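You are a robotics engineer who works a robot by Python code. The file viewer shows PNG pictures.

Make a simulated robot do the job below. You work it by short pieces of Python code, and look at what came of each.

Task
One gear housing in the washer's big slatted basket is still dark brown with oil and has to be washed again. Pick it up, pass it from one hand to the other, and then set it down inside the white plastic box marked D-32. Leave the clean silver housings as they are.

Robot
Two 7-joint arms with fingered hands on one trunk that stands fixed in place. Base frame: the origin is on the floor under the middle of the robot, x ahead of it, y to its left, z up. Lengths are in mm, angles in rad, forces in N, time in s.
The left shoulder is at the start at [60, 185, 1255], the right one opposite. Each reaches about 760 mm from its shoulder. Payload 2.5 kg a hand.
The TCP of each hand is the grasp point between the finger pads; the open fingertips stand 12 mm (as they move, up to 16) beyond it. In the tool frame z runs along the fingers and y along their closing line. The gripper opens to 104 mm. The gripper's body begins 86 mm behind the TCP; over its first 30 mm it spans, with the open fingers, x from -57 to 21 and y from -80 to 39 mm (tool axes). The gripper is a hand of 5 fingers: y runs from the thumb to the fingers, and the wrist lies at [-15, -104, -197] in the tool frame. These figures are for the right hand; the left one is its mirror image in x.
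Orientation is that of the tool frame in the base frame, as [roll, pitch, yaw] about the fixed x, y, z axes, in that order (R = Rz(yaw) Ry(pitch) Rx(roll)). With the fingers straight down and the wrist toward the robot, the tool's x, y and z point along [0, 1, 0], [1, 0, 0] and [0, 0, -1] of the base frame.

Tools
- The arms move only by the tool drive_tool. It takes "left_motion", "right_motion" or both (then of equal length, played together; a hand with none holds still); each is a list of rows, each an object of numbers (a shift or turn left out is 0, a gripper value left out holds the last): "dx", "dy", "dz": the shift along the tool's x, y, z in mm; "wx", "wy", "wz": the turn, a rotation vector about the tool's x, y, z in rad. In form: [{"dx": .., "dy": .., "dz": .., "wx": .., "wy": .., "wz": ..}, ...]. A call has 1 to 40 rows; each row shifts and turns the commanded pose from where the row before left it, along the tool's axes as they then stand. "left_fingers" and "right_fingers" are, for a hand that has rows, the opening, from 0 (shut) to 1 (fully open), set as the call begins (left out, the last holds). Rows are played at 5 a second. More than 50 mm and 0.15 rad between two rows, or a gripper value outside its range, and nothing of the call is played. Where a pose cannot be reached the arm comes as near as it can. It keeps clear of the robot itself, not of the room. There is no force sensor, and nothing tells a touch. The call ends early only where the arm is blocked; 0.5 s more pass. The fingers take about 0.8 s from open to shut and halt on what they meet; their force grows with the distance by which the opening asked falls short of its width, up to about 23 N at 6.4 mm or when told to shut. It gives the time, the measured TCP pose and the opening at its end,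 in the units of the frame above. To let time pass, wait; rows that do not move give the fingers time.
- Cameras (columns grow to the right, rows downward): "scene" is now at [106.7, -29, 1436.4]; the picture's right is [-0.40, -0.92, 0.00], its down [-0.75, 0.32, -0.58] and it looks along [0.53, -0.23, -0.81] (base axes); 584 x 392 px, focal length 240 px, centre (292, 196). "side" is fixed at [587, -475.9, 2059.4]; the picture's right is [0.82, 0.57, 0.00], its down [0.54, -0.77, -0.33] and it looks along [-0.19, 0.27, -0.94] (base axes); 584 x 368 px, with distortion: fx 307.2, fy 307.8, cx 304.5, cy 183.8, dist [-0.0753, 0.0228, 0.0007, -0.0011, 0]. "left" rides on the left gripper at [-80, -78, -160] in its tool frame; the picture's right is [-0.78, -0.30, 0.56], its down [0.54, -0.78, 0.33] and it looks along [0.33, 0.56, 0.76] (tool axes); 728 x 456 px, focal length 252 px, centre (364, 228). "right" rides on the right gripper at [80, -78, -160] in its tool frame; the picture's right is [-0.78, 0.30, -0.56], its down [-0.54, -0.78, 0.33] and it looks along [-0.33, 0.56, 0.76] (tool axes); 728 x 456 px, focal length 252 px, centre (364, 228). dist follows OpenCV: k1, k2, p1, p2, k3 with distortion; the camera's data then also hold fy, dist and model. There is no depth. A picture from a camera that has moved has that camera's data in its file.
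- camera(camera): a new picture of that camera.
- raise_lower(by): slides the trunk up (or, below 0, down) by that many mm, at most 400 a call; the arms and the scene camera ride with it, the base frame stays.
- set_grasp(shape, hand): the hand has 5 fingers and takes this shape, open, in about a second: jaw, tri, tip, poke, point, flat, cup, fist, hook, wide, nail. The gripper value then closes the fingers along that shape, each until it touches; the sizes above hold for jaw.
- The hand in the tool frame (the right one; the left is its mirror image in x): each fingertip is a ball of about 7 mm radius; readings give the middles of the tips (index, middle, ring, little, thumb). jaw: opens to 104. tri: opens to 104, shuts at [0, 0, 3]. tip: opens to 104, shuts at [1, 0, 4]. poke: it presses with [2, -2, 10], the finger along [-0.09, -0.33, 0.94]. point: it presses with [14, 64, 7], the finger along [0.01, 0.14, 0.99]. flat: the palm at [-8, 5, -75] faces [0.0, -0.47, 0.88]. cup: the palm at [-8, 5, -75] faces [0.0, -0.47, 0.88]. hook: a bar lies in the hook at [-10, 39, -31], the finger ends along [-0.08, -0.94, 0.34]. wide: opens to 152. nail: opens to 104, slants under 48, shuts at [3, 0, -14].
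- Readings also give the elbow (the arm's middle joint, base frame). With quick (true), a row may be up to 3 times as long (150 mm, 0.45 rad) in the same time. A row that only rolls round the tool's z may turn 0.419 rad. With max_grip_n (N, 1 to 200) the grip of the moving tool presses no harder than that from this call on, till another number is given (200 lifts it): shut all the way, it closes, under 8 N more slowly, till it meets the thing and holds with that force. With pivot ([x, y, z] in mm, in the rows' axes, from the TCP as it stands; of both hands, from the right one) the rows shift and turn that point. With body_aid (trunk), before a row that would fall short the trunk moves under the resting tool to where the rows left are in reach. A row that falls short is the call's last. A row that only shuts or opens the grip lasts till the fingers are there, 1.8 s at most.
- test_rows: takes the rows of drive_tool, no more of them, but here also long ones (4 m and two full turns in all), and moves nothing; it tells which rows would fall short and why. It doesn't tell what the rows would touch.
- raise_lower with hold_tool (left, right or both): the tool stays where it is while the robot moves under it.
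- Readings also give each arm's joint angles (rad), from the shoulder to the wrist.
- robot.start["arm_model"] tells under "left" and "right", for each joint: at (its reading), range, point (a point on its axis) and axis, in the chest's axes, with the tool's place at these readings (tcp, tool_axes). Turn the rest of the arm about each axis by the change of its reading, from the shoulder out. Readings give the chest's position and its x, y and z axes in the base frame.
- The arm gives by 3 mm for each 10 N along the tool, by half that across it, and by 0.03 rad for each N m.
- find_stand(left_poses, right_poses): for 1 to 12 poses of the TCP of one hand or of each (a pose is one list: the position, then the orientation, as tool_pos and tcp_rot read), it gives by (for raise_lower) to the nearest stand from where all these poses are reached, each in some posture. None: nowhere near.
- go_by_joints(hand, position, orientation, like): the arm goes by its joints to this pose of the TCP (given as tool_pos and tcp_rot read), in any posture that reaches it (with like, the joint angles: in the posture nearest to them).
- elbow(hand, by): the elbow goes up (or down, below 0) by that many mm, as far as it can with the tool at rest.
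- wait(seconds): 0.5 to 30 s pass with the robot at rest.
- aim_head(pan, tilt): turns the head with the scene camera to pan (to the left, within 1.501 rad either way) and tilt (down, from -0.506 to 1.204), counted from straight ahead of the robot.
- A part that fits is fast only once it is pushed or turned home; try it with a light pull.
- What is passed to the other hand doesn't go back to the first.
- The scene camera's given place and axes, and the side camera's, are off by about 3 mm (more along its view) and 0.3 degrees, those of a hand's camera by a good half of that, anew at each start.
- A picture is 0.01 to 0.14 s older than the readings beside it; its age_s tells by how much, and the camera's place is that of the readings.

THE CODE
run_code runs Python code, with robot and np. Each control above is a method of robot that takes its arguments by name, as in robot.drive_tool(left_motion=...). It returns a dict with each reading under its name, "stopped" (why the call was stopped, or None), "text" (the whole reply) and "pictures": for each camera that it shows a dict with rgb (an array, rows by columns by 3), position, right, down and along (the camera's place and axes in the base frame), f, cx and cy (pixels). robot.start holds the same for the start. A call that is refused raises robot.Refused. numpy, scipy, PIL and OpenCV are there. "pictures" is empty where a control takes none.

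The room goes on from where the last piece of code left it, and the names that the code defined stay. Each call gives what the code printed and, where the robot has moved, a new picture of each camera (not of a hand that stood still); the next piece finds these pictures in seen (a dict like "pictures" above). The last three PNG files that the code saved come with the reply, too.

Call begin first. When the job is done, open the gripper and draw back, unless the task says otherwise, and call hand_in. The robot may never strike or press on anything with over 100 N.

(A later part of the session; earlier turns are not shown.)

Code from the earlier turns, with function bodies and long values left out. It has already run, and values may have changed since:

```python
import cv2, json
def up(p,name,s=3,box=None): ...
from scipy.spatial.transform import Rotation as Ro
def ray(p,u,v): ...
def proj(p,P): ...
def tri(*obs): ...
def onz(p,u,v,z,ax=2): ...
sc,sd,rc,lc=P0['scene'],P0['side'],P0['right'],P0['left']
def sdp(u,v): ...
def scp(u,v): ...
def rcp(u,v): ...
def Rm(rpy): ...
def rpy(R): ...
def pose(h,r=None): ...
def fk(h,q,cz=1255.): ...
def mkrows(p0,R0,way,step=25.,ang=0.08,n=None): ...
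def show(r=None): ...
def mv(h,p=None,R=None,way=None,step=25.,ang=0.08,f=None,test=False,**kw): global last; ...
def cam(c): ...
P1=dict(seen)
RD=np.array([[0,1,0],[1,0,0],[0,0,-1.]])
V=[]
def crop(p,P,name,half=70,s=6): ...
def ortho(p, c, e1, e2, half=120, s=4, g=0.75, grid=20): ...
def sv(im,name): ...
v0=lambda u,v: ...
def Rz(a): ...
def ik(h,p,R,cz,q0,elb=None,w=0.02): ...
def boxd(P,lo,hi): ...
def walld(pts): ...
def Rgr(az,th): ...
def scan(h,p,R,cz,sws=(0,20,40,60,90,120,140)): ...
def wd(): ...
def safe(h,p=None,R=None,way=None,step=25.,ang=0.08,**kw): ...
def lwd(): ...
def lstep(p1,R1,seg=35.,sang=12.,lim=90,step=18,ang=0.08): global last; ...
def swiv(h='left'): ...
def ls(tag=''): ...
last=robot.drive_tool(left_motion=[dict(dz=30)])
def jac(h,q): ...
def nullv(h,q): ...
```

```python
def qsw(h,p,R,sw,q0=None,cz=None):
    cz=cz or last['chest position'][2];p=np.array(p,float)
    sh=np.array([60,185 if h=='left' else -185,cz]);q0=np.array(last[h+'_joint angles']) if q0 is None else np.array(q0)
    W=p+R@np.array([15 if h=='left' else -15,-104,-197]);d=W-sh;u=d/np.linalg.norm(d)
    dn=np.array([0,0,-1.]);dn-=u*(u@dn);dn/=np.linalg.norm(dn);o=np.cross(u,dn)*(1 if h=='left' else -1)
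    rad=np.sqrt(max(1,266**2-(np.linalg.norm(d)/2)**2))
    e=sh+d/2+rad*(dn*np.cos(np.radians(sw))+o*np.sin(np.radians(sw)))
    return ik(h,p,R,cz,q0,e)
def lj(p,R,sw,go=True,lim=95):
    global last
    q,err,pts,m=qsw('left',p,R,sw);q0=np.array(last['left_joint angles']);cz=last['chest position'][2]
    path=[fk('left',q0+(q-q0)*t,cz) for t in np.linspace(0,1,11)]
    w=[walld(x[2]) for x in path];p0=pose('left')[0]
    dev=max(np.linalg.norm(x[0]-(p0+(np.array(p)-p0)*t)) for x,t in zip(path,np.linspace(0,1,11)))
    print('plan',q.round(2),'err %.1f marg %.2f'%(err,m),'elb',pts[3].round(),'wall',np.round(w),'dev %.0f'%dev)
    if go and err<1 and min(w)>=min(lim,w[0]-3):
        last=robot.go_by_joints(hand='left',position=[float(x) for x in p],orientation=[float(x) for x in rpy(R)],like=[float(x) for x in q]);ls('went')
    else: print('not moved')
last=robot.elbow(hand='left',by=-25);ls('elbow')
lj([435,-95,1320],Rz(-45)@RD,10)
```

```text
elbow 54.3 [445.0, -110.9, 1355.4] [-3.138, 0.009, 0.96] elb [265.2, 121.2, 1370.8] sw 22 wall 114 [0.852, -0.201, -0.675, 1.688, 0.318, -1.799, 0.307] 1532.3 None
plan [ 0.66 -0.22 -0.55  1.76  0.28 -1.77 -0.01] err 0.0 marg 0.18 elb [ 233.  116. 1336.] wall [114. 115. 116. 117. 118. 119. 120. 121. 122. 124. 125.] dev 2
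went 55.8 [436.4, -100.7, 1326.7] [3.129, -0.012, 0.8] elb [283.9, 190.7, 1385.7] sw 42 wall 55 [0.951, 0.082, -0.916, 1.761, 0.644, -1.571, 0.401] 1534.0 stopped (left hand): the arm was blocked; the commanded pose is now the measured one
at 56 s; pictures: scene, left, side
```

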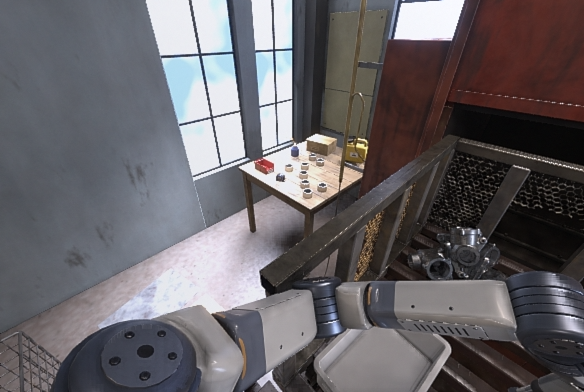

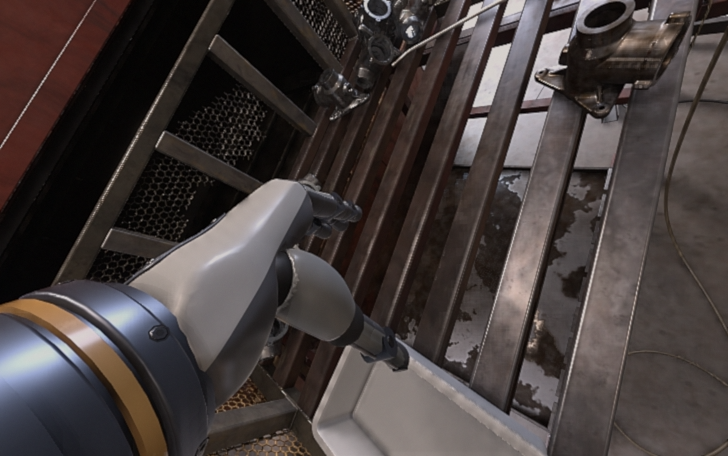

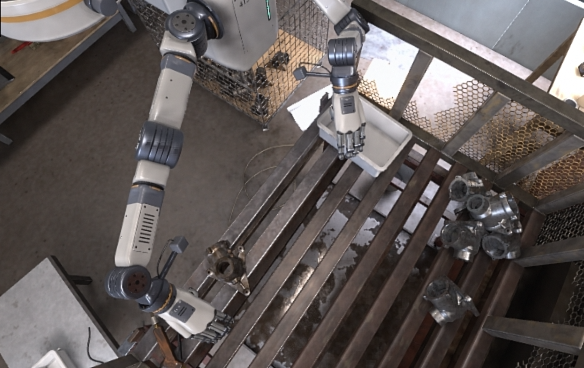

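```python
print(last['text'])
last=robot.elbow(hand='left',by=-50);ls('elbow');print(last['text'][:300])
```

```text
clock: 55.8
left_tool_pos: [436.4, -100.7, 1326.7]
left_tcp_rot: [3.129, -0.012, 0.8]
left_width: 103.7
left_shape: jaw
left_fingertips: [[-5.9, 57.9, 2.8], [11.1, 58.3, 4.9], [28.1, 60.2, -0.4], [42.3, 56.5, -19.0], [-0.3, -59.3, 2.0]]
left_joint angles: [0.951, 0.082, -0.916, 1.761, 0.644, -1.571, 0.401]
left_elbow: [283.9, 190.7, 1385.7]
right_tool_pos: [430.3, -629.1, 1306.0]
right_tcp_rot: [-3.14, 0.0, 1.57]
right_width: 103.5
right_shape: jaw
right_fingertips: [[5.4, 58.0, 3.4], [-11.5, 58.7, 3.9], [-28.1, 59.3, 0.3], [-42.2, 56.9, -18.5], [-0.6, -59.3, 1.5]]
right_joint angles: [1.323, 1.077, -0.4, 0.15, 1.178, -1.244, -1.096]
right_elbow: [192.5, -418.9, 1517.6]
trunk travel left (down, up): [-928.0, 12.0]
chest position: [0.0, 0.0, 1534.0]
chest axes: [[1.0, 0.0, 0.0], [0.0, 1.0, 0.0002], [0.0, -0.0002, 1.0]]
head pan, tilt: [0.798, 0.6]
stopped (left hand): the arm was blocked; the commanded pose is now the measured one
elbow 56.6 [436.2, -101.1, 1326.9] [3.128, -0.01, 0.802] elb [255.9, 143.5, 1347.9] sw 22 wall 99 [0.757, -0.11, -0.681, 1.759, 0.405, -1.712, 0.157] 1533.7 None
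clock: 56.6
left_tool_pos: [436.2, -101.1, 1326.9]
left_tcp_rot: [3.128, -0.01, 0.802]
left_width: 103.7
left_shape: jaw
left_fingertips: [[-5.9, 57.9, 2.8], [11.1, 58.3, 4.9], [28.1, 60.2, -0.4], [42.3, 56.5, -19.0], [-0.3, -59.3, 2.0]]
left_joint angles: [0.757, -0.11, -0.681, 1.759, 0.405, -1.712
at 57 s; pictures: scene, side
```

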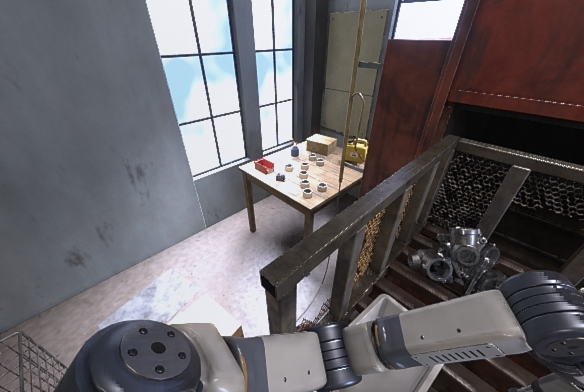

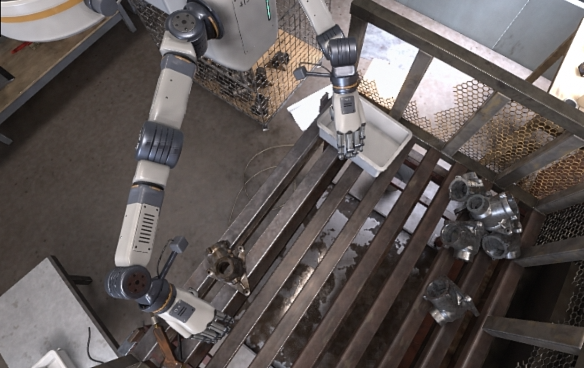

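```python
def tuck(target=6):
    global last
    sw=swiv()
    if sw>target+2:
        pts=fk('left',last['left_joint angles'],last['chest position'][2])[2]
        e=qsw('left',*pose('left'),target-3)[2][3]
        dz=e[2]-pts[3][2]
        last=robot.elbow(hand='left',by=float(min(dz,-2)))
def lstep(p1,R1,seg=15.,sang=5.,lim=92,target=6,v=1):
    global last
    p0,R0=pose('left');p1=np.array(p1,float)
    rv=Ro.from_matrix(R0.T@R1).as_rotvec()
    n=max(1,int(np.ceil(max(np.linalg.norm(p1-p0)/seg,np.degrees(np.linalg.norm(rv))/sang))))
    for i in range(1,n+1):
        tuck(target)
        w0=lwd();s0=swiv()
        if w0<lim+8: ls('HALT before');return False
        pa,Ra=pose('left')
        rows=mkrows(pa,Ra,[(p0+(p1-p0)*i/n,R0@Ro.from_rotvec(rv*i/n).as_matrix())],n=2)
        last=robot.drive_tool(left_motion=rows)
        if v: print(i,last['left_tool_pos'],'yaw %.0f'%(np.degrees(last['left_tcp_rot'][2])-90),'elb',last['left_elbow'],'sw %.0f>%.0f wall %.0f>%.0f'%(s0,swiv(),w0,lwd()),last['chest position'][2])
        if last['stopped'] or lwd()<lim: ls('HALT');return False
    tuck(target);ls('end')
    return True
tuck();ls('tuck')
lstep([440,-70,1290],Rz(-20)@RD)
```

```text
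tuck 57.1 [436.4, -100.8, 1326.8] [3.129, -0.011, 0.801] elb [257.5, 142.0, 1351.2] sw 22 wall 98 [0.759, -0.108, -0.684, 1.759, 0.405, -1.712, 0.161] 1533.7 None
HALT before 57.6 [436.5, -100.8, 1326.8] [3.129, -0.011, 0.801] elb [256.1, 146.7, 1350.5] sw 22 wall 98 [0.761, -0.106, -0.684, 1.759, 0.405, -1.712, 0.161] 1533.7 None
at 58 s; pictures: scene, side
```

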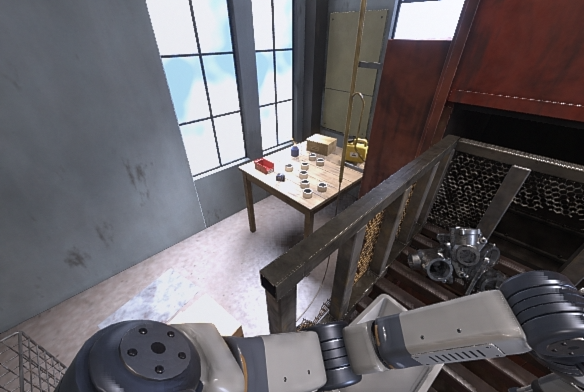

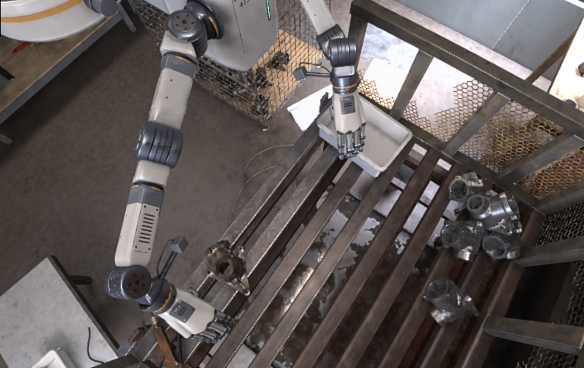

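```python
last=robot.elbow(hand='left',by=-60);ls('elbow');print(last['text']);print([k for k in last.keys()])
print(robot.test_rows(left_motion=[dict(dz=20)]))
```

```text
elbow 58.4 [436.6, -100.5, 1326.9] [3.128, -0.011, 0.801] elb [240.5, 123.2, 1342.2] sw 14 wall 117 [0.696, -0.188, -0.604, 1.759, 0.305, -1.747, 0.058] 1534.5 None
clock: 58.4
left_tool_pos: [436.6, -100.5, 1326.9]
left_tcp_rot: [3.128, -0.011, 0.801]
left_width: 103.7
left_shape: jaw
left_fingertips: [[-5.9, 57.9, 2.8], [11.1, 58.3, 4.9], [28.1, 60.2, -0.4], [42.3, 56.5, -19.0], [-0.3, -59.3, 2.0]]
left_joint angles: [0.696, -0.188, -0.604, 1.759, 0.305, -1.747, 0.058]
left_elbow: [240.5, 123.2, 1342.2]
left hand out of reach, approached as far as the arm can: row 1
right_tool_pos: [430.3, -628.9, 1306.5]
right_tcp_rot: [-3.14, 0.002, 1.57]
right_width: 103.5
right_shape: jaw
right_fingertips: [[5.4, 58.0, 3.4], [-11.5, 58.7, 3.9], [-28.1, 59.3, 0.3], [-42.2, 56.9, -18.5], [-0.6, -59.3, 1.5]]
right_joint angles: [1.321, 1.077, -0.4, 0.15, 1.18, -1.244, -1.096]
right_elbow: [197.3, -419.2, 1520.5]
trunk travel left (down, up): [-928.0, 12.0]
chest position: [0.1, 0.4, 1534.5]
chest axes: [[1.0, 0.0, -0.0001], [0.0, 1.0, -0.0001], [0.0001, 0.0001, 1.0]]
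head pan, tilt: [0.798, 0.6]
['stopped', 'text', 'clock', 'left_tool_pos', 'left_tcp_rot', 'left_width', 'left_shape', 'left_fingertips', 'left_joint angles', 'left_elbow', 'left hand out of reach, approached as far as the arm can', 'right_tool_pos', 'right_tcp_rot', 'right_width', 'right_shape', 'right_fingertips', 'right_joint angles', 'right_elbow', 'trunk travel left (down, up)', 'chest position', 'chest axes', 'head pan, tilt', 'pictures']
{'stopped': None, 'text': 'every row is in reach\nleft fingertips at the last pose, as now bent (base frame): [[475.0, -145.0, 1303.0], [487.0, -133.0, 1302.0], [500.0, -122.0, 1307.0], [508.0, -109.0, 1326.0], [395.0, -59.0, 1303.0]]', 'every row is in reach': '', 'left fingertips at the last pose, as now bent (base frame)': [[475.0, -145.0, 1303.0], [487.0, -133.0, 1302.0], [500.0, -122.0, 1307.0], [508.0, -109.0, 1326.0], [395.0, -59.0, 1303.0]], 'pictures': {}}
at 58 s; pictures: scene, side
```

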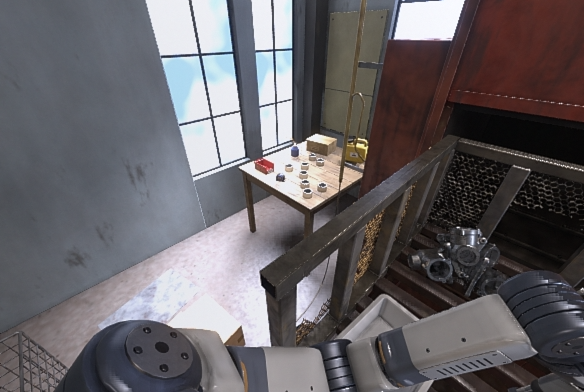

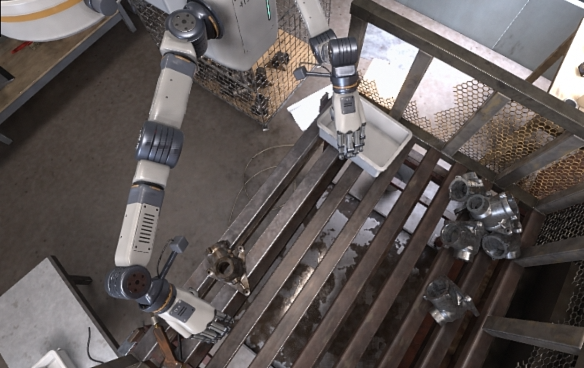

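```python
def tuck(target=None):
    global last
    last=robot.elbow(hand='left',by=-60)
tuck();ls('again')
lstep([440,-70,1280],Rz(-20)@RD,lim=88)
```

```text
again 58.9 [436.4, -100.7, 1326.7] [3.129, -0.012, 0.8] elb [240.5, 123.2, 1342.2] sw 14 wall 117 [0.696, -0.188, -0.606, 1.759, 0.305, -1.747, 0.059] 1534.4 None
1 [437.7, -92.5, 1317.0] yaw -39 elb [243.0, 133.8, 1340.1] sw 14>17 wall 117>108 1533.8
2 [439.7, -87.7, 1306.9] yaw -34 elb [233.7, 129.3, 1329.7] sw 11>14 wall 126>116 1531.8
3 [438.9, -81.9, 1299.7] yaw -30 elb [230.6, 141.7, 1325.4] sw 14>18 wall 116>106 1532.2
4 [439.0, -75.6, 1290.6] yaw -25 elb [218.9, 130.2, 1320.9] sw 11>14 wall 125>116 1532.0
5 [441.1, -70.8, 1280.1] yaw -20 elb [223.1, 143.3, 1315.6] sw 14>18 wall 116>105 1533.0
end 66.6 [441.7, -70.0, 1279.0] [3.14, 0.002, 1.227] elb [205.4, 127.6, 1311.7] sw 11 wall 126 [0.525, -0.175, -0.654, 1.815, -0.03, -1.724, 0.353] 1533.5 None
at 67 s; pictures: scene, left, side
```

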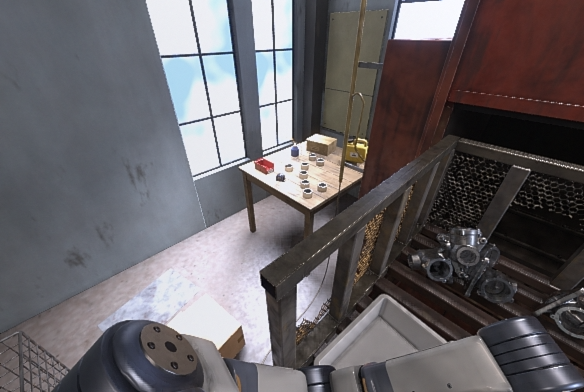

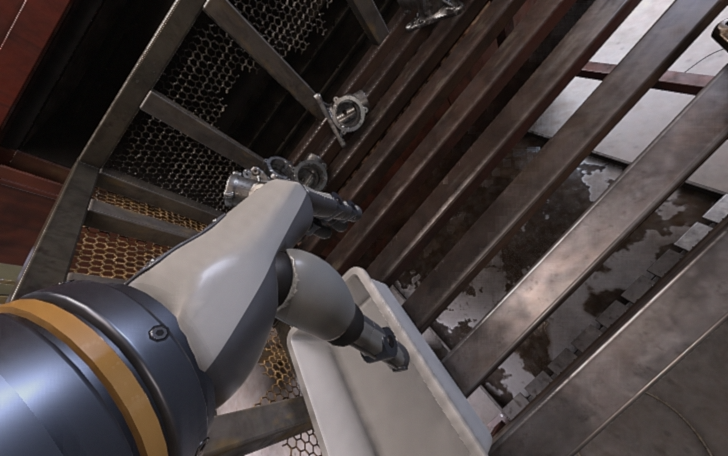

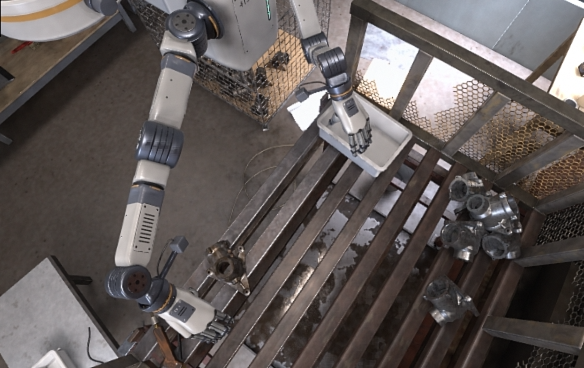

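```python
for z in (1225,1110):
  for yw in (0,15,30,45):
    for sw in (11,18):
        q,err,pts,m=qsw('left',[455,99,z],Rz(yw)@RD,sw)
        print(z,yw,sw,q.round(2),'err %.1f m %.2f'%(err,m),pts[3].round(),'wall %.0f'%walld(pts))
```

```text
1225 0 11 [ 0.28  0.1  -0.34  2.   -0.04 -1.63  0.35] err 0.0 m 0.38 [ 152.  204. 1280.] wall 76
1225 0 18 [ 0.31  0.19 -0.42  2.    0.03 -1.63  0.46] err 0.0 m 0.38 [ 160.  228. 1286.] wall 59
1225 15 11 [ 0.31  0.06 -0.43  1.97 -0.22 -1.71  0.61] err 0.0 m 0.29 [ 159.  194. 1282.] wall 87
1225 15 18 [ 0.35  0.15 -0.5   1.97 -0.14 -1.73  0.72] err 0.0 m 0.27 [ 169.  217. 1288.] wall 68
1225 30 11 [ 0.35  0.02 -0.49  1.9  -0.37 -1.83  0.86] err 0.0 m 0.18 [ 170.  181. 1286.] wall 95
1225 30 18 [ 0.4   0.1  -0.57  1.9  -0.27 -1.86  0.95] err 0.0 m 0.15 [ 181.  202. 1292.] wall 74
1225 45 11 [ 0.42 -0.03 -0.54  1.79 -0.47 -1.95  1.08] err 0.0 m 0.06 [ 185.  166. 1294.] wall 99
1225 45 18 [ 0.47  0.05 -0.62  1.79 -0.36 -1.99  1.18] err 0.0 m 0.02 [ 196.  186. 1300.] wall 76
1110 0 11 [ 0.12  0.12 -0.37  1.73 -0.09 -1.2   0.41] err 0.0 m 0.52 [ 111.  210. 1269.] wall 83
1110 0 18 [ 0.16  0.2  -0.46  1.73 -0.05 -1.2   0.51] err 0.0 m 0.60 [ 120.  230. 1273.] wall 70
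1110 15 11 [ 0.16  0.1  -0.46  1.69 -0.28 -1.31  0.75] err 0.0 m 0.50 [ 119.  202. 1270.] wall 95
1110 15 18 [ 0.2   0.18 -0.55  1.69 -0.22 -1.33  0.84] err 0.0 m 0.58 [ 130.  222. 1275.] wall 81
1110 30 11 [ 0.21  0.06 -0.53  1.62 -0.4  -1.45  1.04] err 0.0 m 0.46 [ 134.  191. 1273.] wall 104
1110 30 18 [ 0.26  0.13 -0.62  1.62 -0.33 -1.48  1.13] err 0.0 m 0.52 [ 145.  209. 1278.] wall 87
1110 45 11 [ 0.29  0.01 -0.58  1.52 -0.47 -1.6   1.3 ] err 0.0 m 0.41 [ 153.  176. 1279.] wall 108
1110 45 18 [ 0.33  0.07 -0.67  1.52 -0.38 -1.63  1.38] err 0.0 m 0.37 [ 164.  193. 1284.] wall 91
at 67 s; pictures: none, as the robot has not moved
```

```python
last=robot.aim_head(pan=0.45,tilt=1.0)
ok=lstep([450,-10,1225],Rz(20)@RD,lim=88)
if ok: lstep([455,99,1215],Rz(30)@RD,seg=10,lim=80)
```

```text
1 [441.7, -62.5, 1271.9] yaw -15 elb [209.5, 136.2, 1312.6] sw 11>14 wall 126>115 1532.9
2 [443.7, -55.4, 1266.3] yaw -10 elb [210.0, 143.7, 1311.8] sw 14>17 wall 116>105 1532.9
3 [444.5, -47.7, 1258.5] yaw -5 elb [212.7, 151.4, 1314.3] sw 17>20 wall 105>96 1532.8
4 [446.9, -40.3, 1249.8] yaw 0 elb [207.1, 146.2, 1311.2] sw 14>17 wall 116>106 1533.6
5 [447.9, -31.7, 1246.3] yaw 5 elb [209.8, 152.9, 1310.5] sw 17>20 wall 106>97 1532.1
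6 [446.0, -25.6, 1238.2] yaw 10 elb [200.1, 146.3, 1302.4] sw 13>16 wall 118>110 1533.3
7 [448.9, -17.7, 1232.2] yaw 15 elb [207.0, 153.0, 1306.9] sw 16>19 wall 110>100 1531.6
8 [450.7, -10.1, 1224.3] yaw 20 elb [194.3, 142.6, 1303.0] sw 13>15 wall 119>113 1531.9
end 79.4 [450.4, -10.2, 1224.1] [3.139, 0.003, 1.921] elb [194.3, 142.6, 1303.0] sw 15 wall 113 [0.478, -0.101, -0.759, 1.719, -0.328, -1.819, 0.984] 1532.0 None
1 [451.8, -0.1, 1223.1] yaw 21 elb [199.8, 155.1, 1304.4] sw 15>19 wall 113>99 1532.1
2 [450.9, 10.6, 1222.3] yaw 22 elb [197.7, 160.5, 1298.6] sw 13>17 wall 115>101 1533.0
3 [451.3, 19.0, 1222.7] yaw 23 elb [202.0, 170.3, 1299.3] sw 17>20 wall 101>86 1533.3
4 [452.5, 28.7, 1219.6] yaw 24 elb [189.9, 168.9, 1296.0] sw 14>18 wall 106>92 1533.0
5 [451.5, 40.9, 1219.6] yaw 25 elb [185.7, 169.5, 1295.6] sw 11>15 wall 113>96 1533.2
6 [453.0, 48.9, 1220.8] yaw 25 elb [184.3, 172.3, 1292.3] sw 15>15 wall 97>94 1533.2
7 [453.0, 59.9, 1219.2] yaw 26 elb [166.0, 158.5, 1288.6] sw 5>8 wall 127>116 1533.7
8 [454.5, 68.2, 1216.5] yaw 27 elb [175.7, 171.2, 1287.8] sw 8>12 wall 116>100 1533.3
9 [454.7, 79.4, 1218.0] yaw 28 elb [173.0, 180.3, 1286.6] sw 12>13 wall 100>93 1533.5
10 [453.4, 88.4, 1215.4] yaw 29 elb [174.4, 184.6, 1286.5] sw 13>13 wall 93>92 1533.5
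11 [455.7, 101.2, 1215.2] yaw 30 elb [161.6, 167.8, 1281.6] sw 4>7 wall 120>108 1532.6
end 94.9 [455.4, 101.7, 1215.5] [3.137, 0.001, 2.092] elb [158.8, 167.6, 1280.6] sw 7 wall 107 [0.311, -0.024, -0.449, 1.887, -0.424, -1.768, 0.808] 1532.6 None
at 95 s; pictures: scene, left, side
```

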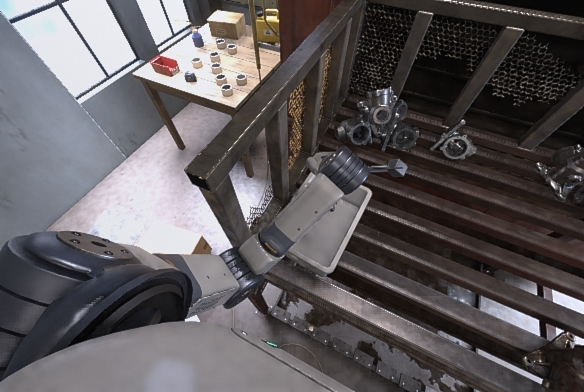

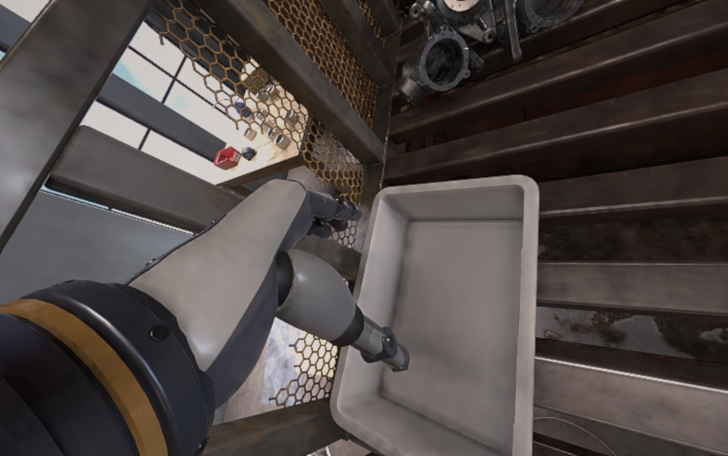

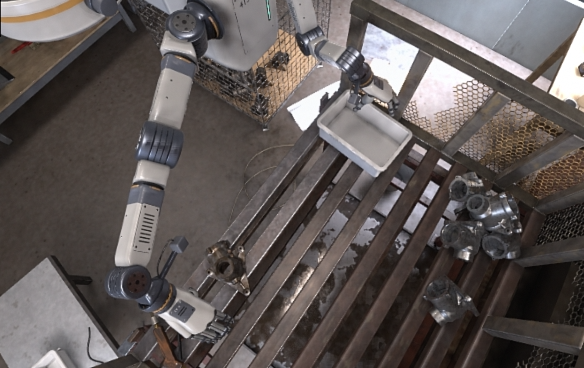

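```python
LB2=seen['left']
sv(np.hstack([ortho(LB2,[450,100,1097],Rz(-5.3)@[0,-1,0],Rz(-5.3)@[1,0,0],180,2),ortho(LB2,[450,100,1007],Rz(-5.3)@[0,-1,0],Rz(-5.3)@[1,0,0],180,2)]),'a.png')
ok=lstep([450,-10,1230],Rz(15)@RD,seg=12,lim=80)
if ok: lstep([450,-130,1260],Rz(-35)@RD,lim=85)
```

```text
1 [454.9, 90.1, 1218.2] yaw 28 elb [159.8, 166.4, 1283.9] sw 7>7 wall 107>111 1532.6
2 [454.3, 78.5, 1217.0] yaw 27 elb [169.1, 172.6, 1284.8] sw 7>10 wall 111>103 1532.9
3 [454.1, 68.8, 1220.5] yaw 25 elb [169.1, 168.7, 1285.3] sw 10>10 wall 103>106 1533.0
4 [452.7, 57.1, 1221.2] yaw 24 elb [173.4, 164.7, 1286.1] sw 10>11 wall 106>107 1532.8
5 [453.3, 47.2, 1224.2] yaw 22 elb [182.6, 170.3, 1290.5] sw 11>14 wall 107>96 1532.0
6 [452.7, 35.0, 1222.3] yaw 21 elb [182.4, 166.3, 1293.5] sw 14>14 wall 96>100 1532.1
7 [451.2, 21.9, 1226.3] yaw 20 elb [194.6, 166.5, 1297.8] sw 14>17 wall 100>94 1532.3
8 [452.1, 13.2, 1227.3] yaw 18 elb [187.5, 160.0, 1296.7] sw 11>15 wall 113>102 1532.5
9 [451.0, -0.5, 1227.9] yaw 16 elb [199.6, 163.8, 1304.2] sw 15>18 wall 103>95 1532.5
10 [449.8, -8.3, 1228.6] yaw 15 elb [193.9, 147.0, 1302.3] sw 12>15 wall 115>108 1533.6
end 108.3 [449.9, -8.0, 1228.7] [3.14, -0.001, 1.835] elb [193.9, 147.0, 1302.3] sw 15 wall 108 [0.469, -0.079, -0.738, 1.765, -0.29, -1.796, 0.895] 1533.5 None
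1 [450.1, -19.3, 1233.2] yaw 10 elb [202.7, 157.6, 1304.3] sw 15>20 wall 108>96 1532.8
2 [450.8, -30.5, 1233.0] yaw 6 elb [199.0, 150.4, 1305.3] sw 14>16 wall 115>108 1533.2
3 [449.0, -38.3, 1235.9] yaw 2 elb [194.6, 143.3, 1301.6] sw 11>14 wall 124>116 1533.0
4 [449.6, -52.9, 1241.2] yaw -3 elb [209.7, 152.4, 1309.4] sw 14>19 wall 116>102 1532.6
5 [449.0, -63.9, 1242.4] yaw -8 elb [205.6, 140.5, 1309.2] sw 13>16 wall 121>114 1532.4
6 [450.6, -74.1, 1244.6] yaw -12 elb [218.6, 148.2, 1317.2] sw 16>20 wall 114>103 1533.1
7 [451.9, -84.0, 1249.7] yaw -17 elb [216.4, 138.1, 1313.2] sw 15>18 wall 119>112 1532.3
8 [449.6, -97.0, 1250.8] yaw -21 elb [226.3, 145.9, 1323.8] sw 18>22 wall 112>103 1533.3
9 [449.2, -107.7, 1253.6] yaw -26 elb [227.6, 132.5, 1322.6] sw 17>20 wall 118>113 1533.1
10 [448.3, -119.8, 1257.2] yaw -30 elb [237.1, 139.1, 1335.4] sw 20>24 wall 113>106 1533.3
11 [449.8, -129.6, 1260.6] yaw -35 elb [235.4, 129.1, 1336.5] sw 18>21 wall 119>115 1531.9
end 124.0 [449.9, -129.6, 1260.9] [3.138, -0.002, 0.962] elb [235.4, 129.1, 1336.5] sw 21 wall 115 [0.675, -0.159, -0.791, 1.573, 0.215, -1.513, 0.309] 1531.9 None
at 124 s; pictures: scene, left, side, a.png
```

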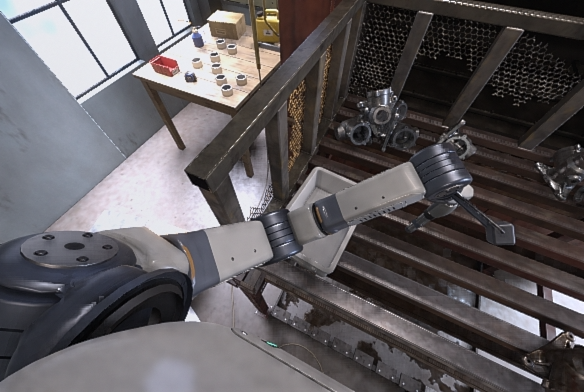

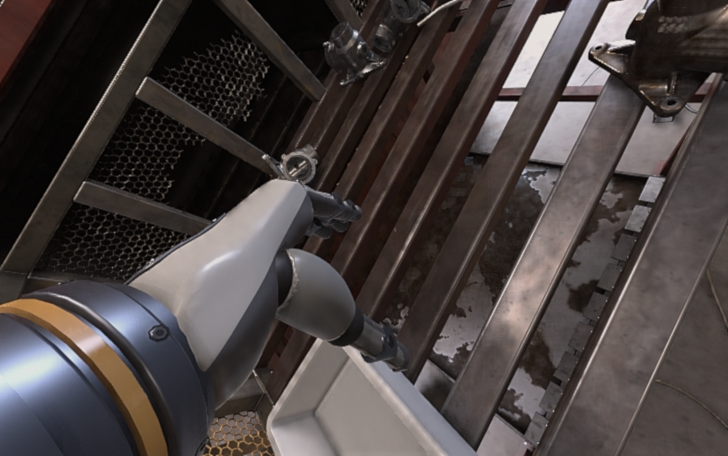

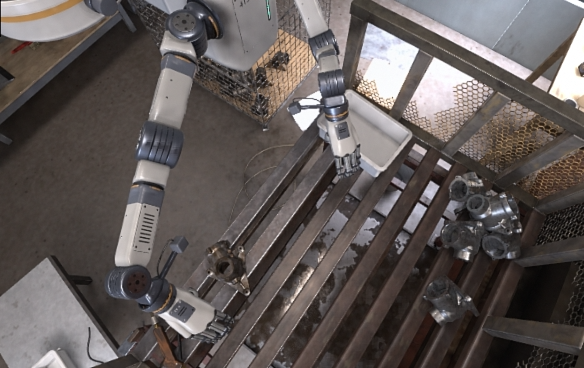

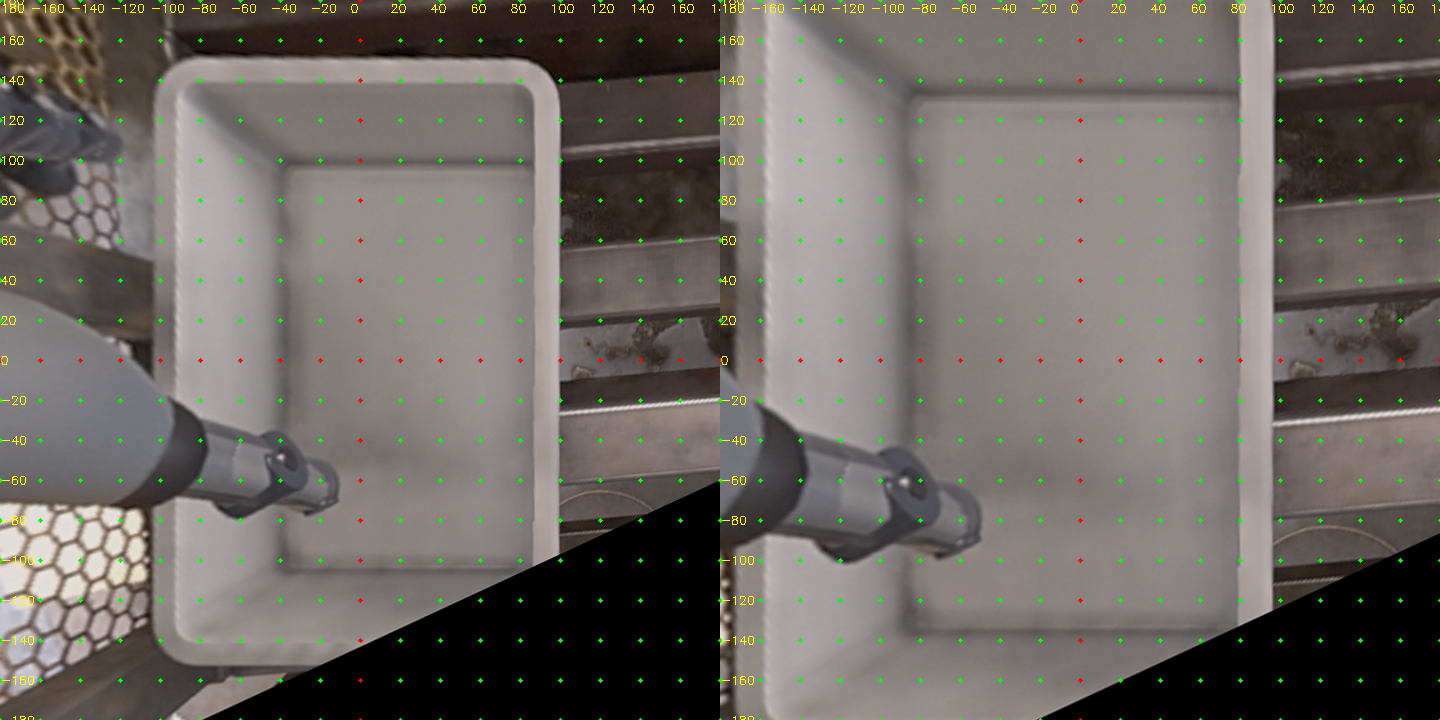

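```python
last=robot.aim_head(pan=-0.9,tilt=1.0)
RG=Rgr(164,32)
way=[([420,-540,1290],Rz(-20)@RD),([400,-560,1270],Rgr(170,65)),([340,-570,1220],RG)]
safe('right',way=way,step=30,ang=0.1)
```

```text
every row is in reach
right fingertips at the last pose, as now bent (base frame): [[329.0, -628.0, 1222.0], [321.0, -627.0, 1207.0], [310.0, -624.0, 1195.0], [287.0, -615.0, 1192.0], [358.0, -515.0, 1218.0]]
t 131.8 stopped None chest [0.1, -0.1, 1532.1]
  left [450.1, -129.7, 1260.7] [3.138, -0.002, 0.962] w 103.7 elb [235.4, 129.1, 1336.5] q [0.675, -0.159, -0.791, 1.571, 0.215, -1.511, 0.307]
  right [339.7, -571.7, 1218.4] [-3.129, -1.018, -0.288] w 103.5 elb [-27.8, -298.6, 1304.6] q [-0.44, 0.391, 0.642, 1.831, -0.208, -0.744, 2.091]
at 132 s; pictures: scene, right, side
```

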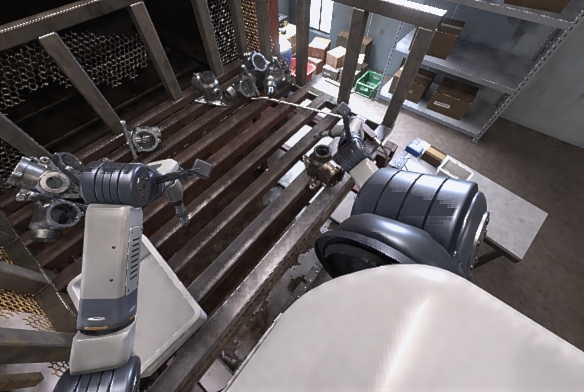

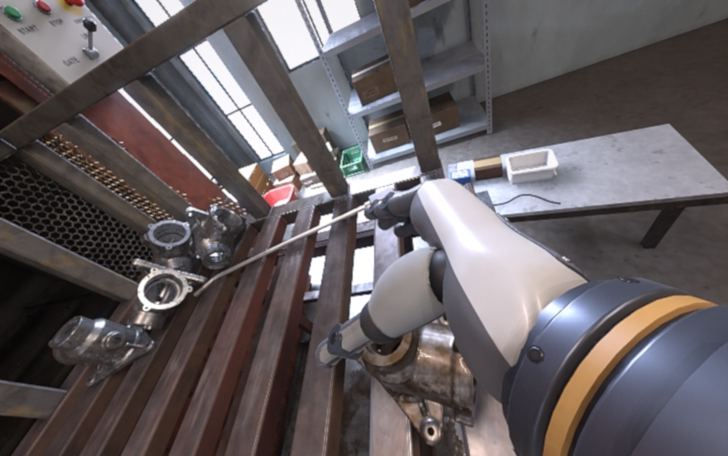

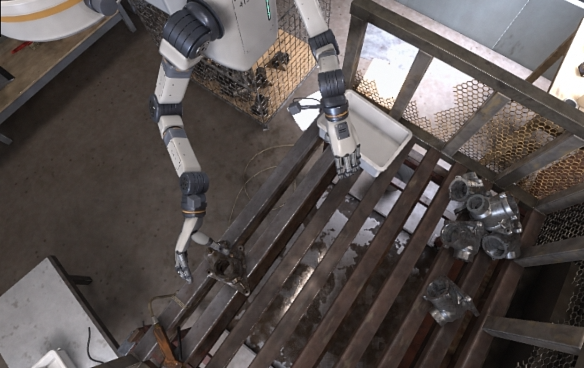

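```python
HC=np.array([353.5,-557.5,0]);HX=Rz(164)[:,0];HY=Rz(164)[:,1];Z=np.array([0,0,1.])
def hp(x,y,z): return HC+x*HX+y*HY+z*Z
safe('right',way=[(hp(150,0,1190),RG),(hp(150,0,1110),RG)])
V.append(cam('right'))
crop(V[-1],hp(30,0,1060),'a.png',100,5)
```

```text
every row is in reach
right fingertips at the last pose, as now bent (base frame): [[199.0, -573.0, 1114.0], [190.0, -572.0, 1099.0], [178.0, -568.0, 1087.0], [156.0, -560.0, 1085.0], [227.0, -459.0, 1109.0]]
t 134.3 stopped None chest [0.2, -0.0, 1531.7]
  left [450.2, -129.4, 1260.5] [3.138, -0.002, 0.962] w 103.7 elb [235.4, 129.1, 1336.5] q [0.675, -0.159, -0.791, 1.571, 0.215, -1.513, 0.307]
  right [209.1, -516.0, 1111.1] [3.138, -1.014, -0.276] w 103.5 elb [-84.3, -184.8, 1305.2] q [-0.623, -0.052, 0.773, 1.716, -0.564, -0.192, 2.25]
a.png origin 181 188 scale 5
at 134 s; pictures: scene, right, side, a.png
```

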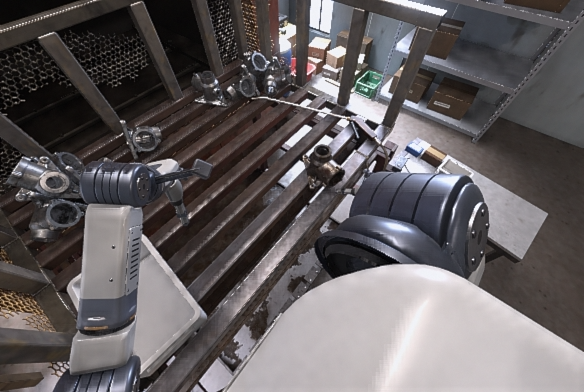

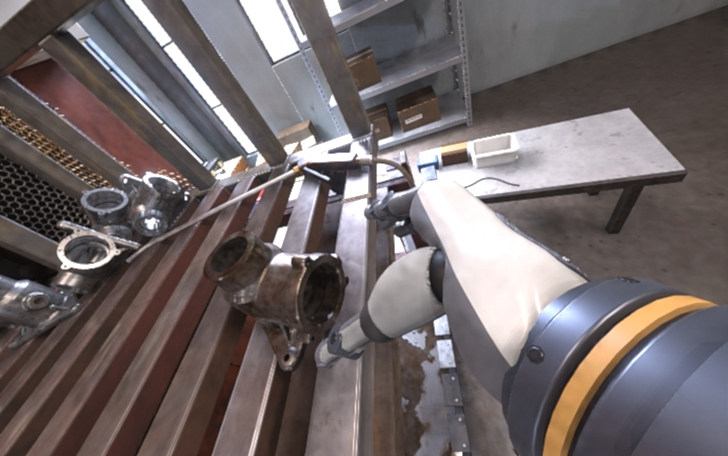

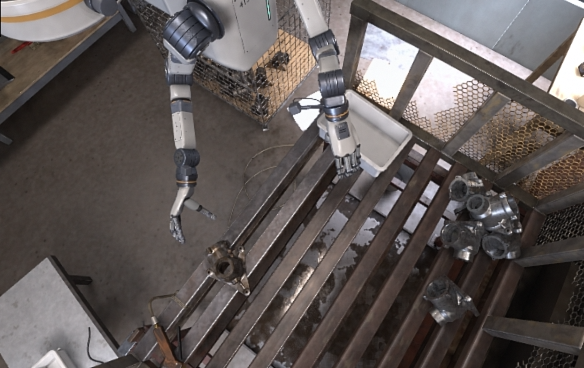

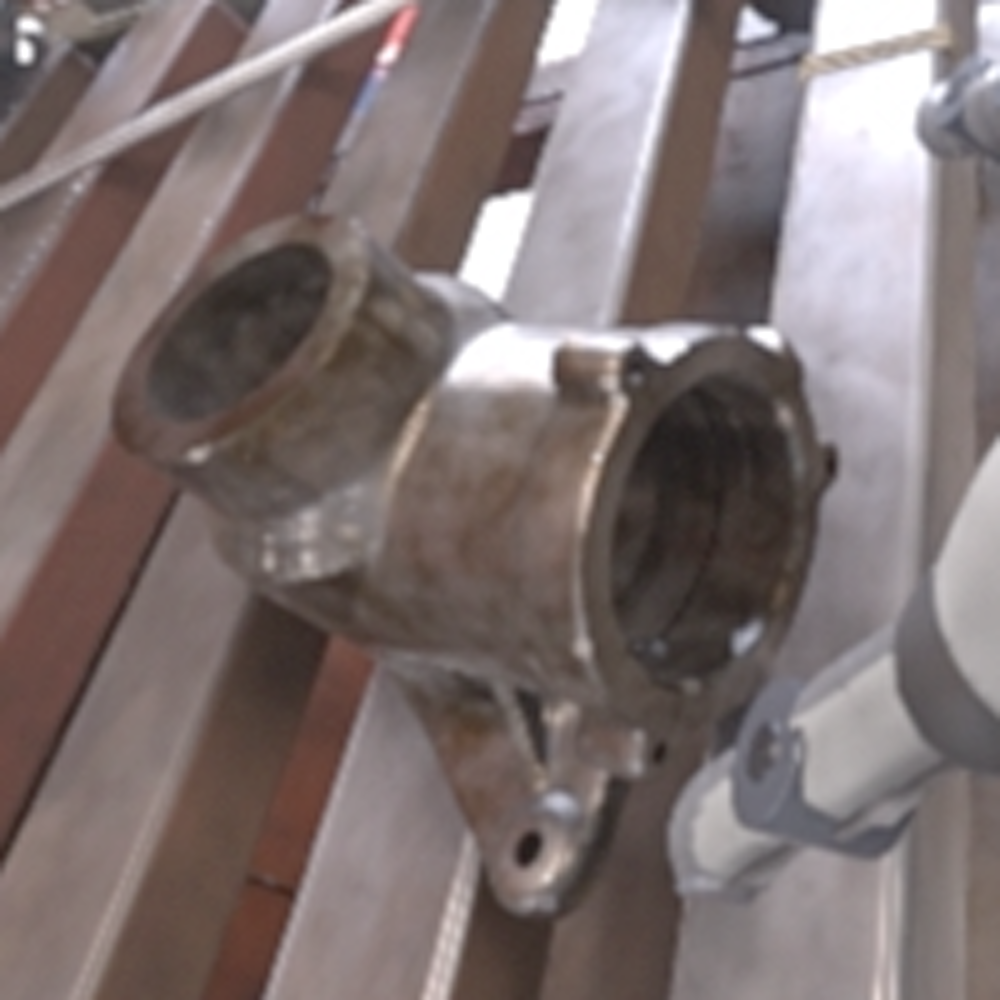

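```python
v2=lambda u,v:(V[2],181+u/5,188+v/5)
print('top',tri(v0(535,455),v2(240,332),rcp(835,570)))
print('earA',tri(v0(103,413),v2(528,848)))
def toH(P): d=np.array(P)-HC;return np.array([d@HX,d@HY,d[2]]).round(1)
print(toH(tri(v0(535,455),v2(240,332))[0]),toH(tri(v0(103,413),v2(528,848))[0]))
a=np.linspace(0,2*np.pi,49)
def model(zt=1053,xe=79,rt=39,zn=1090,top=1117):
    C=[np.c_[30.5*np.cos(a),30.5*np.sin(a),0*a+top],np.c_[21.5*np.cos(a),21.5*np.sin(a),0*a+top],np.c_[30.5*np.cos(a),30.5*np.sin(a),0*a+zn],
       np.c_[0*a+xe,rt*np.cos(a),zt+rt*np.sin(a)],np.c_[0*a+xe,30*np.cos(a),zt+30*np.sin(a)]]
    for x,y in [(36,-63),(37,63),(-91,0)]: C.append(np.c_[x+10*np.cos(a),y+10*np.sin(a),0*a+1012])
    return [c-[0,0,1003] for c in C]   # origin: middle of the foot's underside
def overlay(p,O,RH,M=None,half=100,s=4,extra=None):
    M=M or model();u,v=proj(p,O+RH@[20,0,60])[0];h,w=p['rgb'].shape[:2]
    x0=int(np.clip(u-half,0,w-2*half));y0=int(np.clip(v-half,0,h-2*half))
    im=cv2.resize(p['rgb'][y0:y0+2*half,x0:x0+2*half],None,fx=s,fy=s,interpolation=cv2.INTER_CUBIC)
    im=((im/255.)**0.7*255).astype(np.uint8).copy()
    for c in M:
        for q in (proj(p,O+c@RH.T)-[x0,y0])*s: cv2.circle(im,(int(q[0]),int(q[1])),1,(0,255,0),-1)
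    for e in (extra if extra is not None else []):
        q=(proj(p,e)[0]-[x0,y0])*s;cv2.circle(im,(int(q[0]),int(q[1])),4,(255,0,0),-1)
    print('origin',x0,y0,'s',s)
    return im
O=hp(0,0,1003);RH=Rz(164)
sv(np.hstack([overlay(V[2],O,RH),overlay(V[1],O,RH)]),'a.png')
sv(np.hstack([overlay(P1['right'],O,RH,half=66,s=6),overlay(sc,O,RH,half=44,s=9)]),'b.png')
```

```text
top (array([ 352.6, -558.4, 1118.1]), [2.1, 3.4, 1.8])
earA (array([ 333.3, -487.5, 1014.9]), [2.9, 2.9])
[8.0000e-01 1.6000e+00 1.1197e+03] [  38.7  -61.7 1014.9]
origin 173 186 s 4
origin 72 253 s 4
origin 243 324 s 6
origin 418 98 s 9
at 134 s; pictures: a.png, b.png
```

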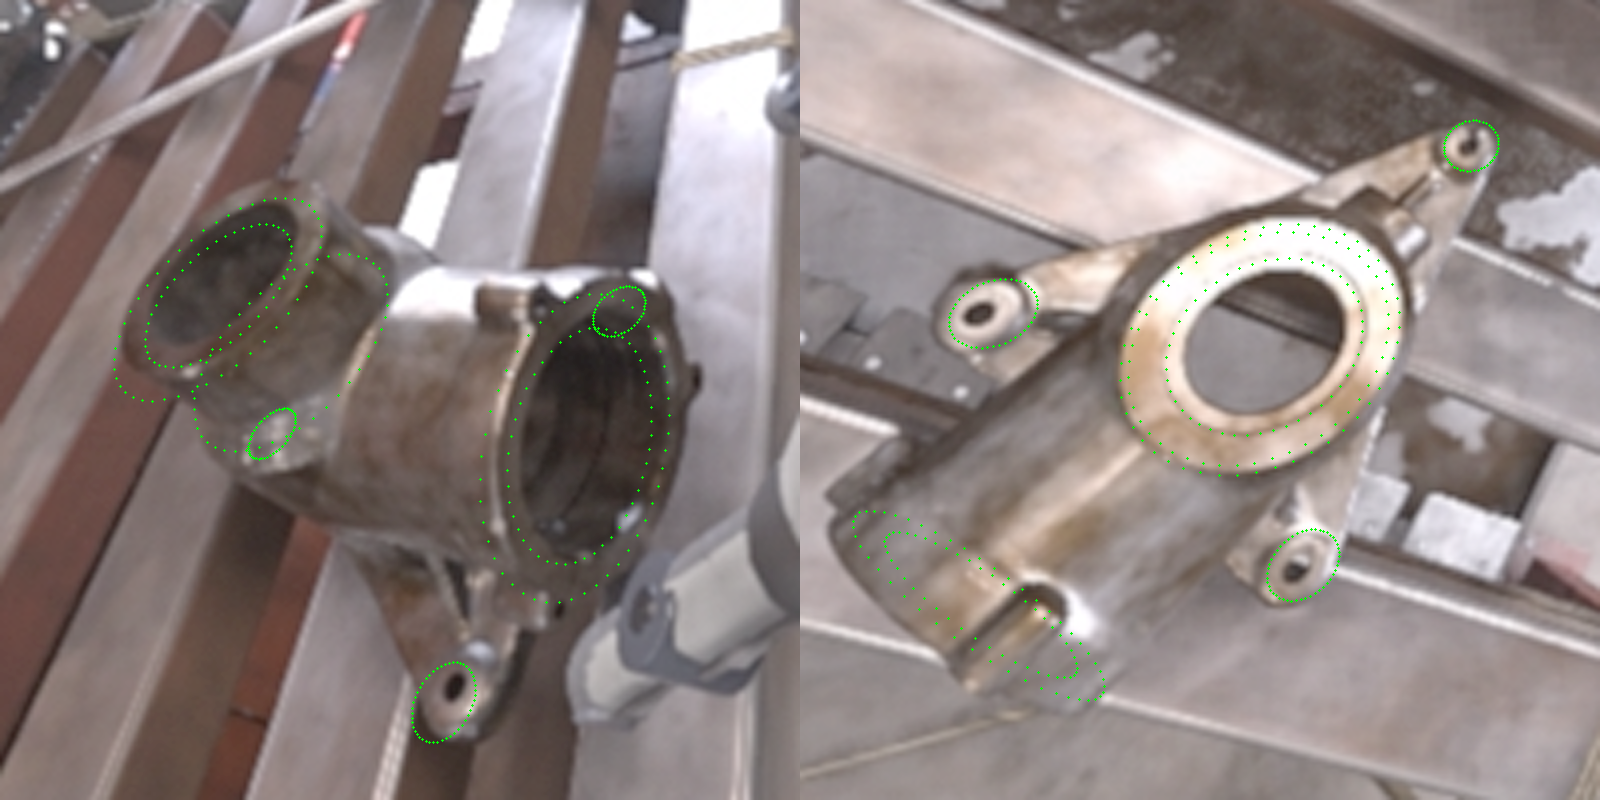

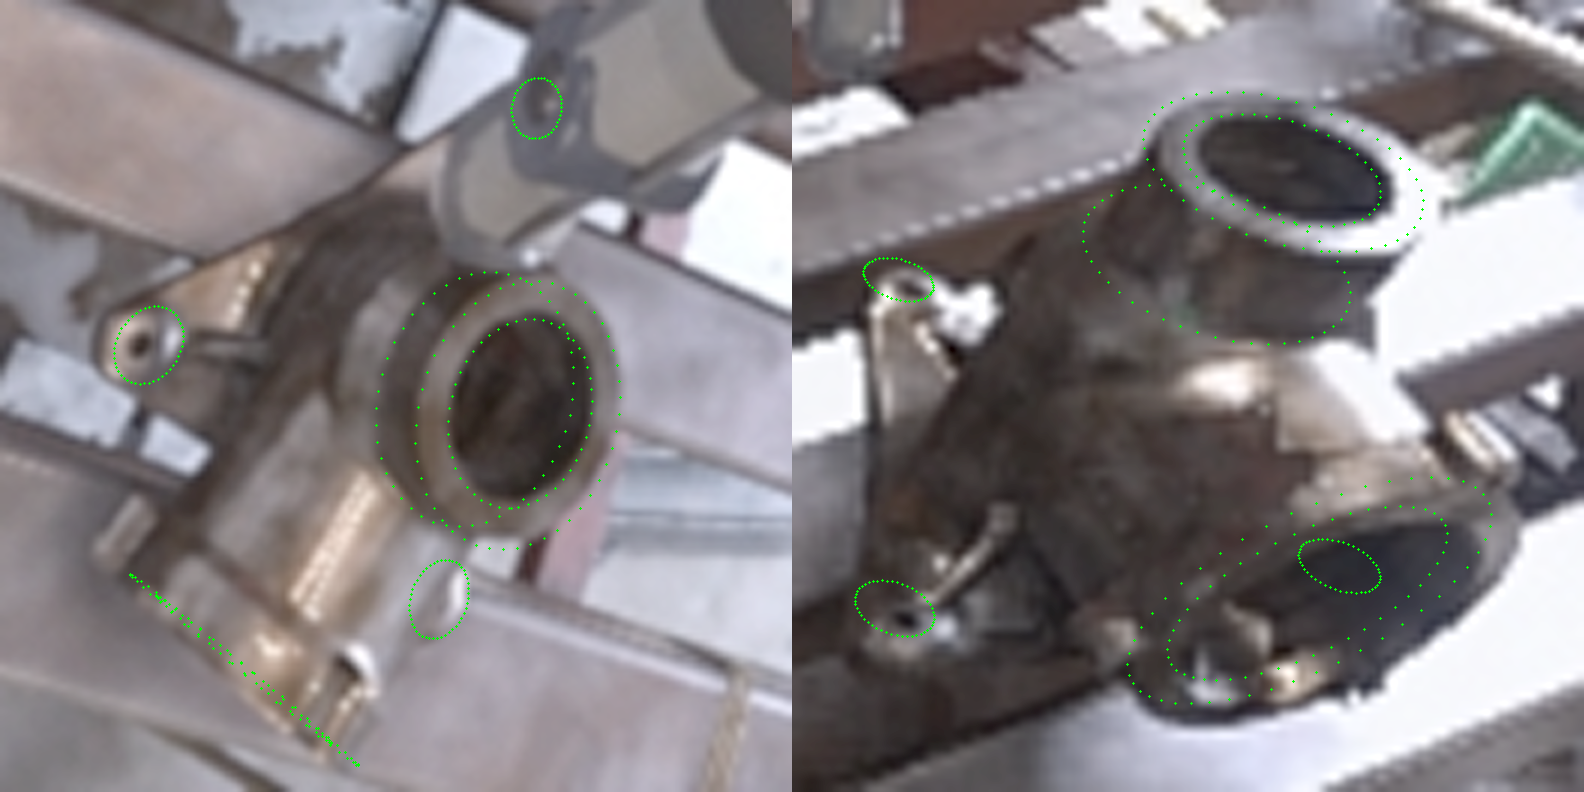

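```python
G=hp(36,1,1060);zt=RG[:,2]
safe('right',way=[(G-80*zt,RG),(G-25*zt,RG)],step=12)
V.append(cam('right'))
up(V[-1],'a.png',4,(230,130,530,400))
up(cam('side'),'b.png',8,(165,200,275,305))
up(cam('scene'),'c.png',8,(280,115,390,215))
```

```text
every row is in reach
right fingertips at the last pose, as now bent (base frame): [[287.0, -600.0, 1076.0], [279.0, -599.0, 1061.0], [267.0, -595.0, 1049.0], [245.0, -587.0, 1046.0], [316.0, -486.0, 1071.0]]
t 136.4 stopped None chest [0.9, -0.3, 1532.5]
  left [450.3, -129.6, 1260.5] [3.138, -0.002, 0.962] w 103.7 elb [235.4, 129.1, 1336.5] q [0.675, -0.159, -0.791, 1.571, 0.215, -1.513, 0.307]
  right [297.5, -543.4, 1072.2] [3.14, -1.014, -0.275] w 103.5 elb [5.5, -211.6, 1268.9] q [-0.26, 0.045, 0.796, 1.377, -0.717, -0.175, 2.215]
at 136 s; pictures: scene, right, side, a.png, b.png, c.png
```

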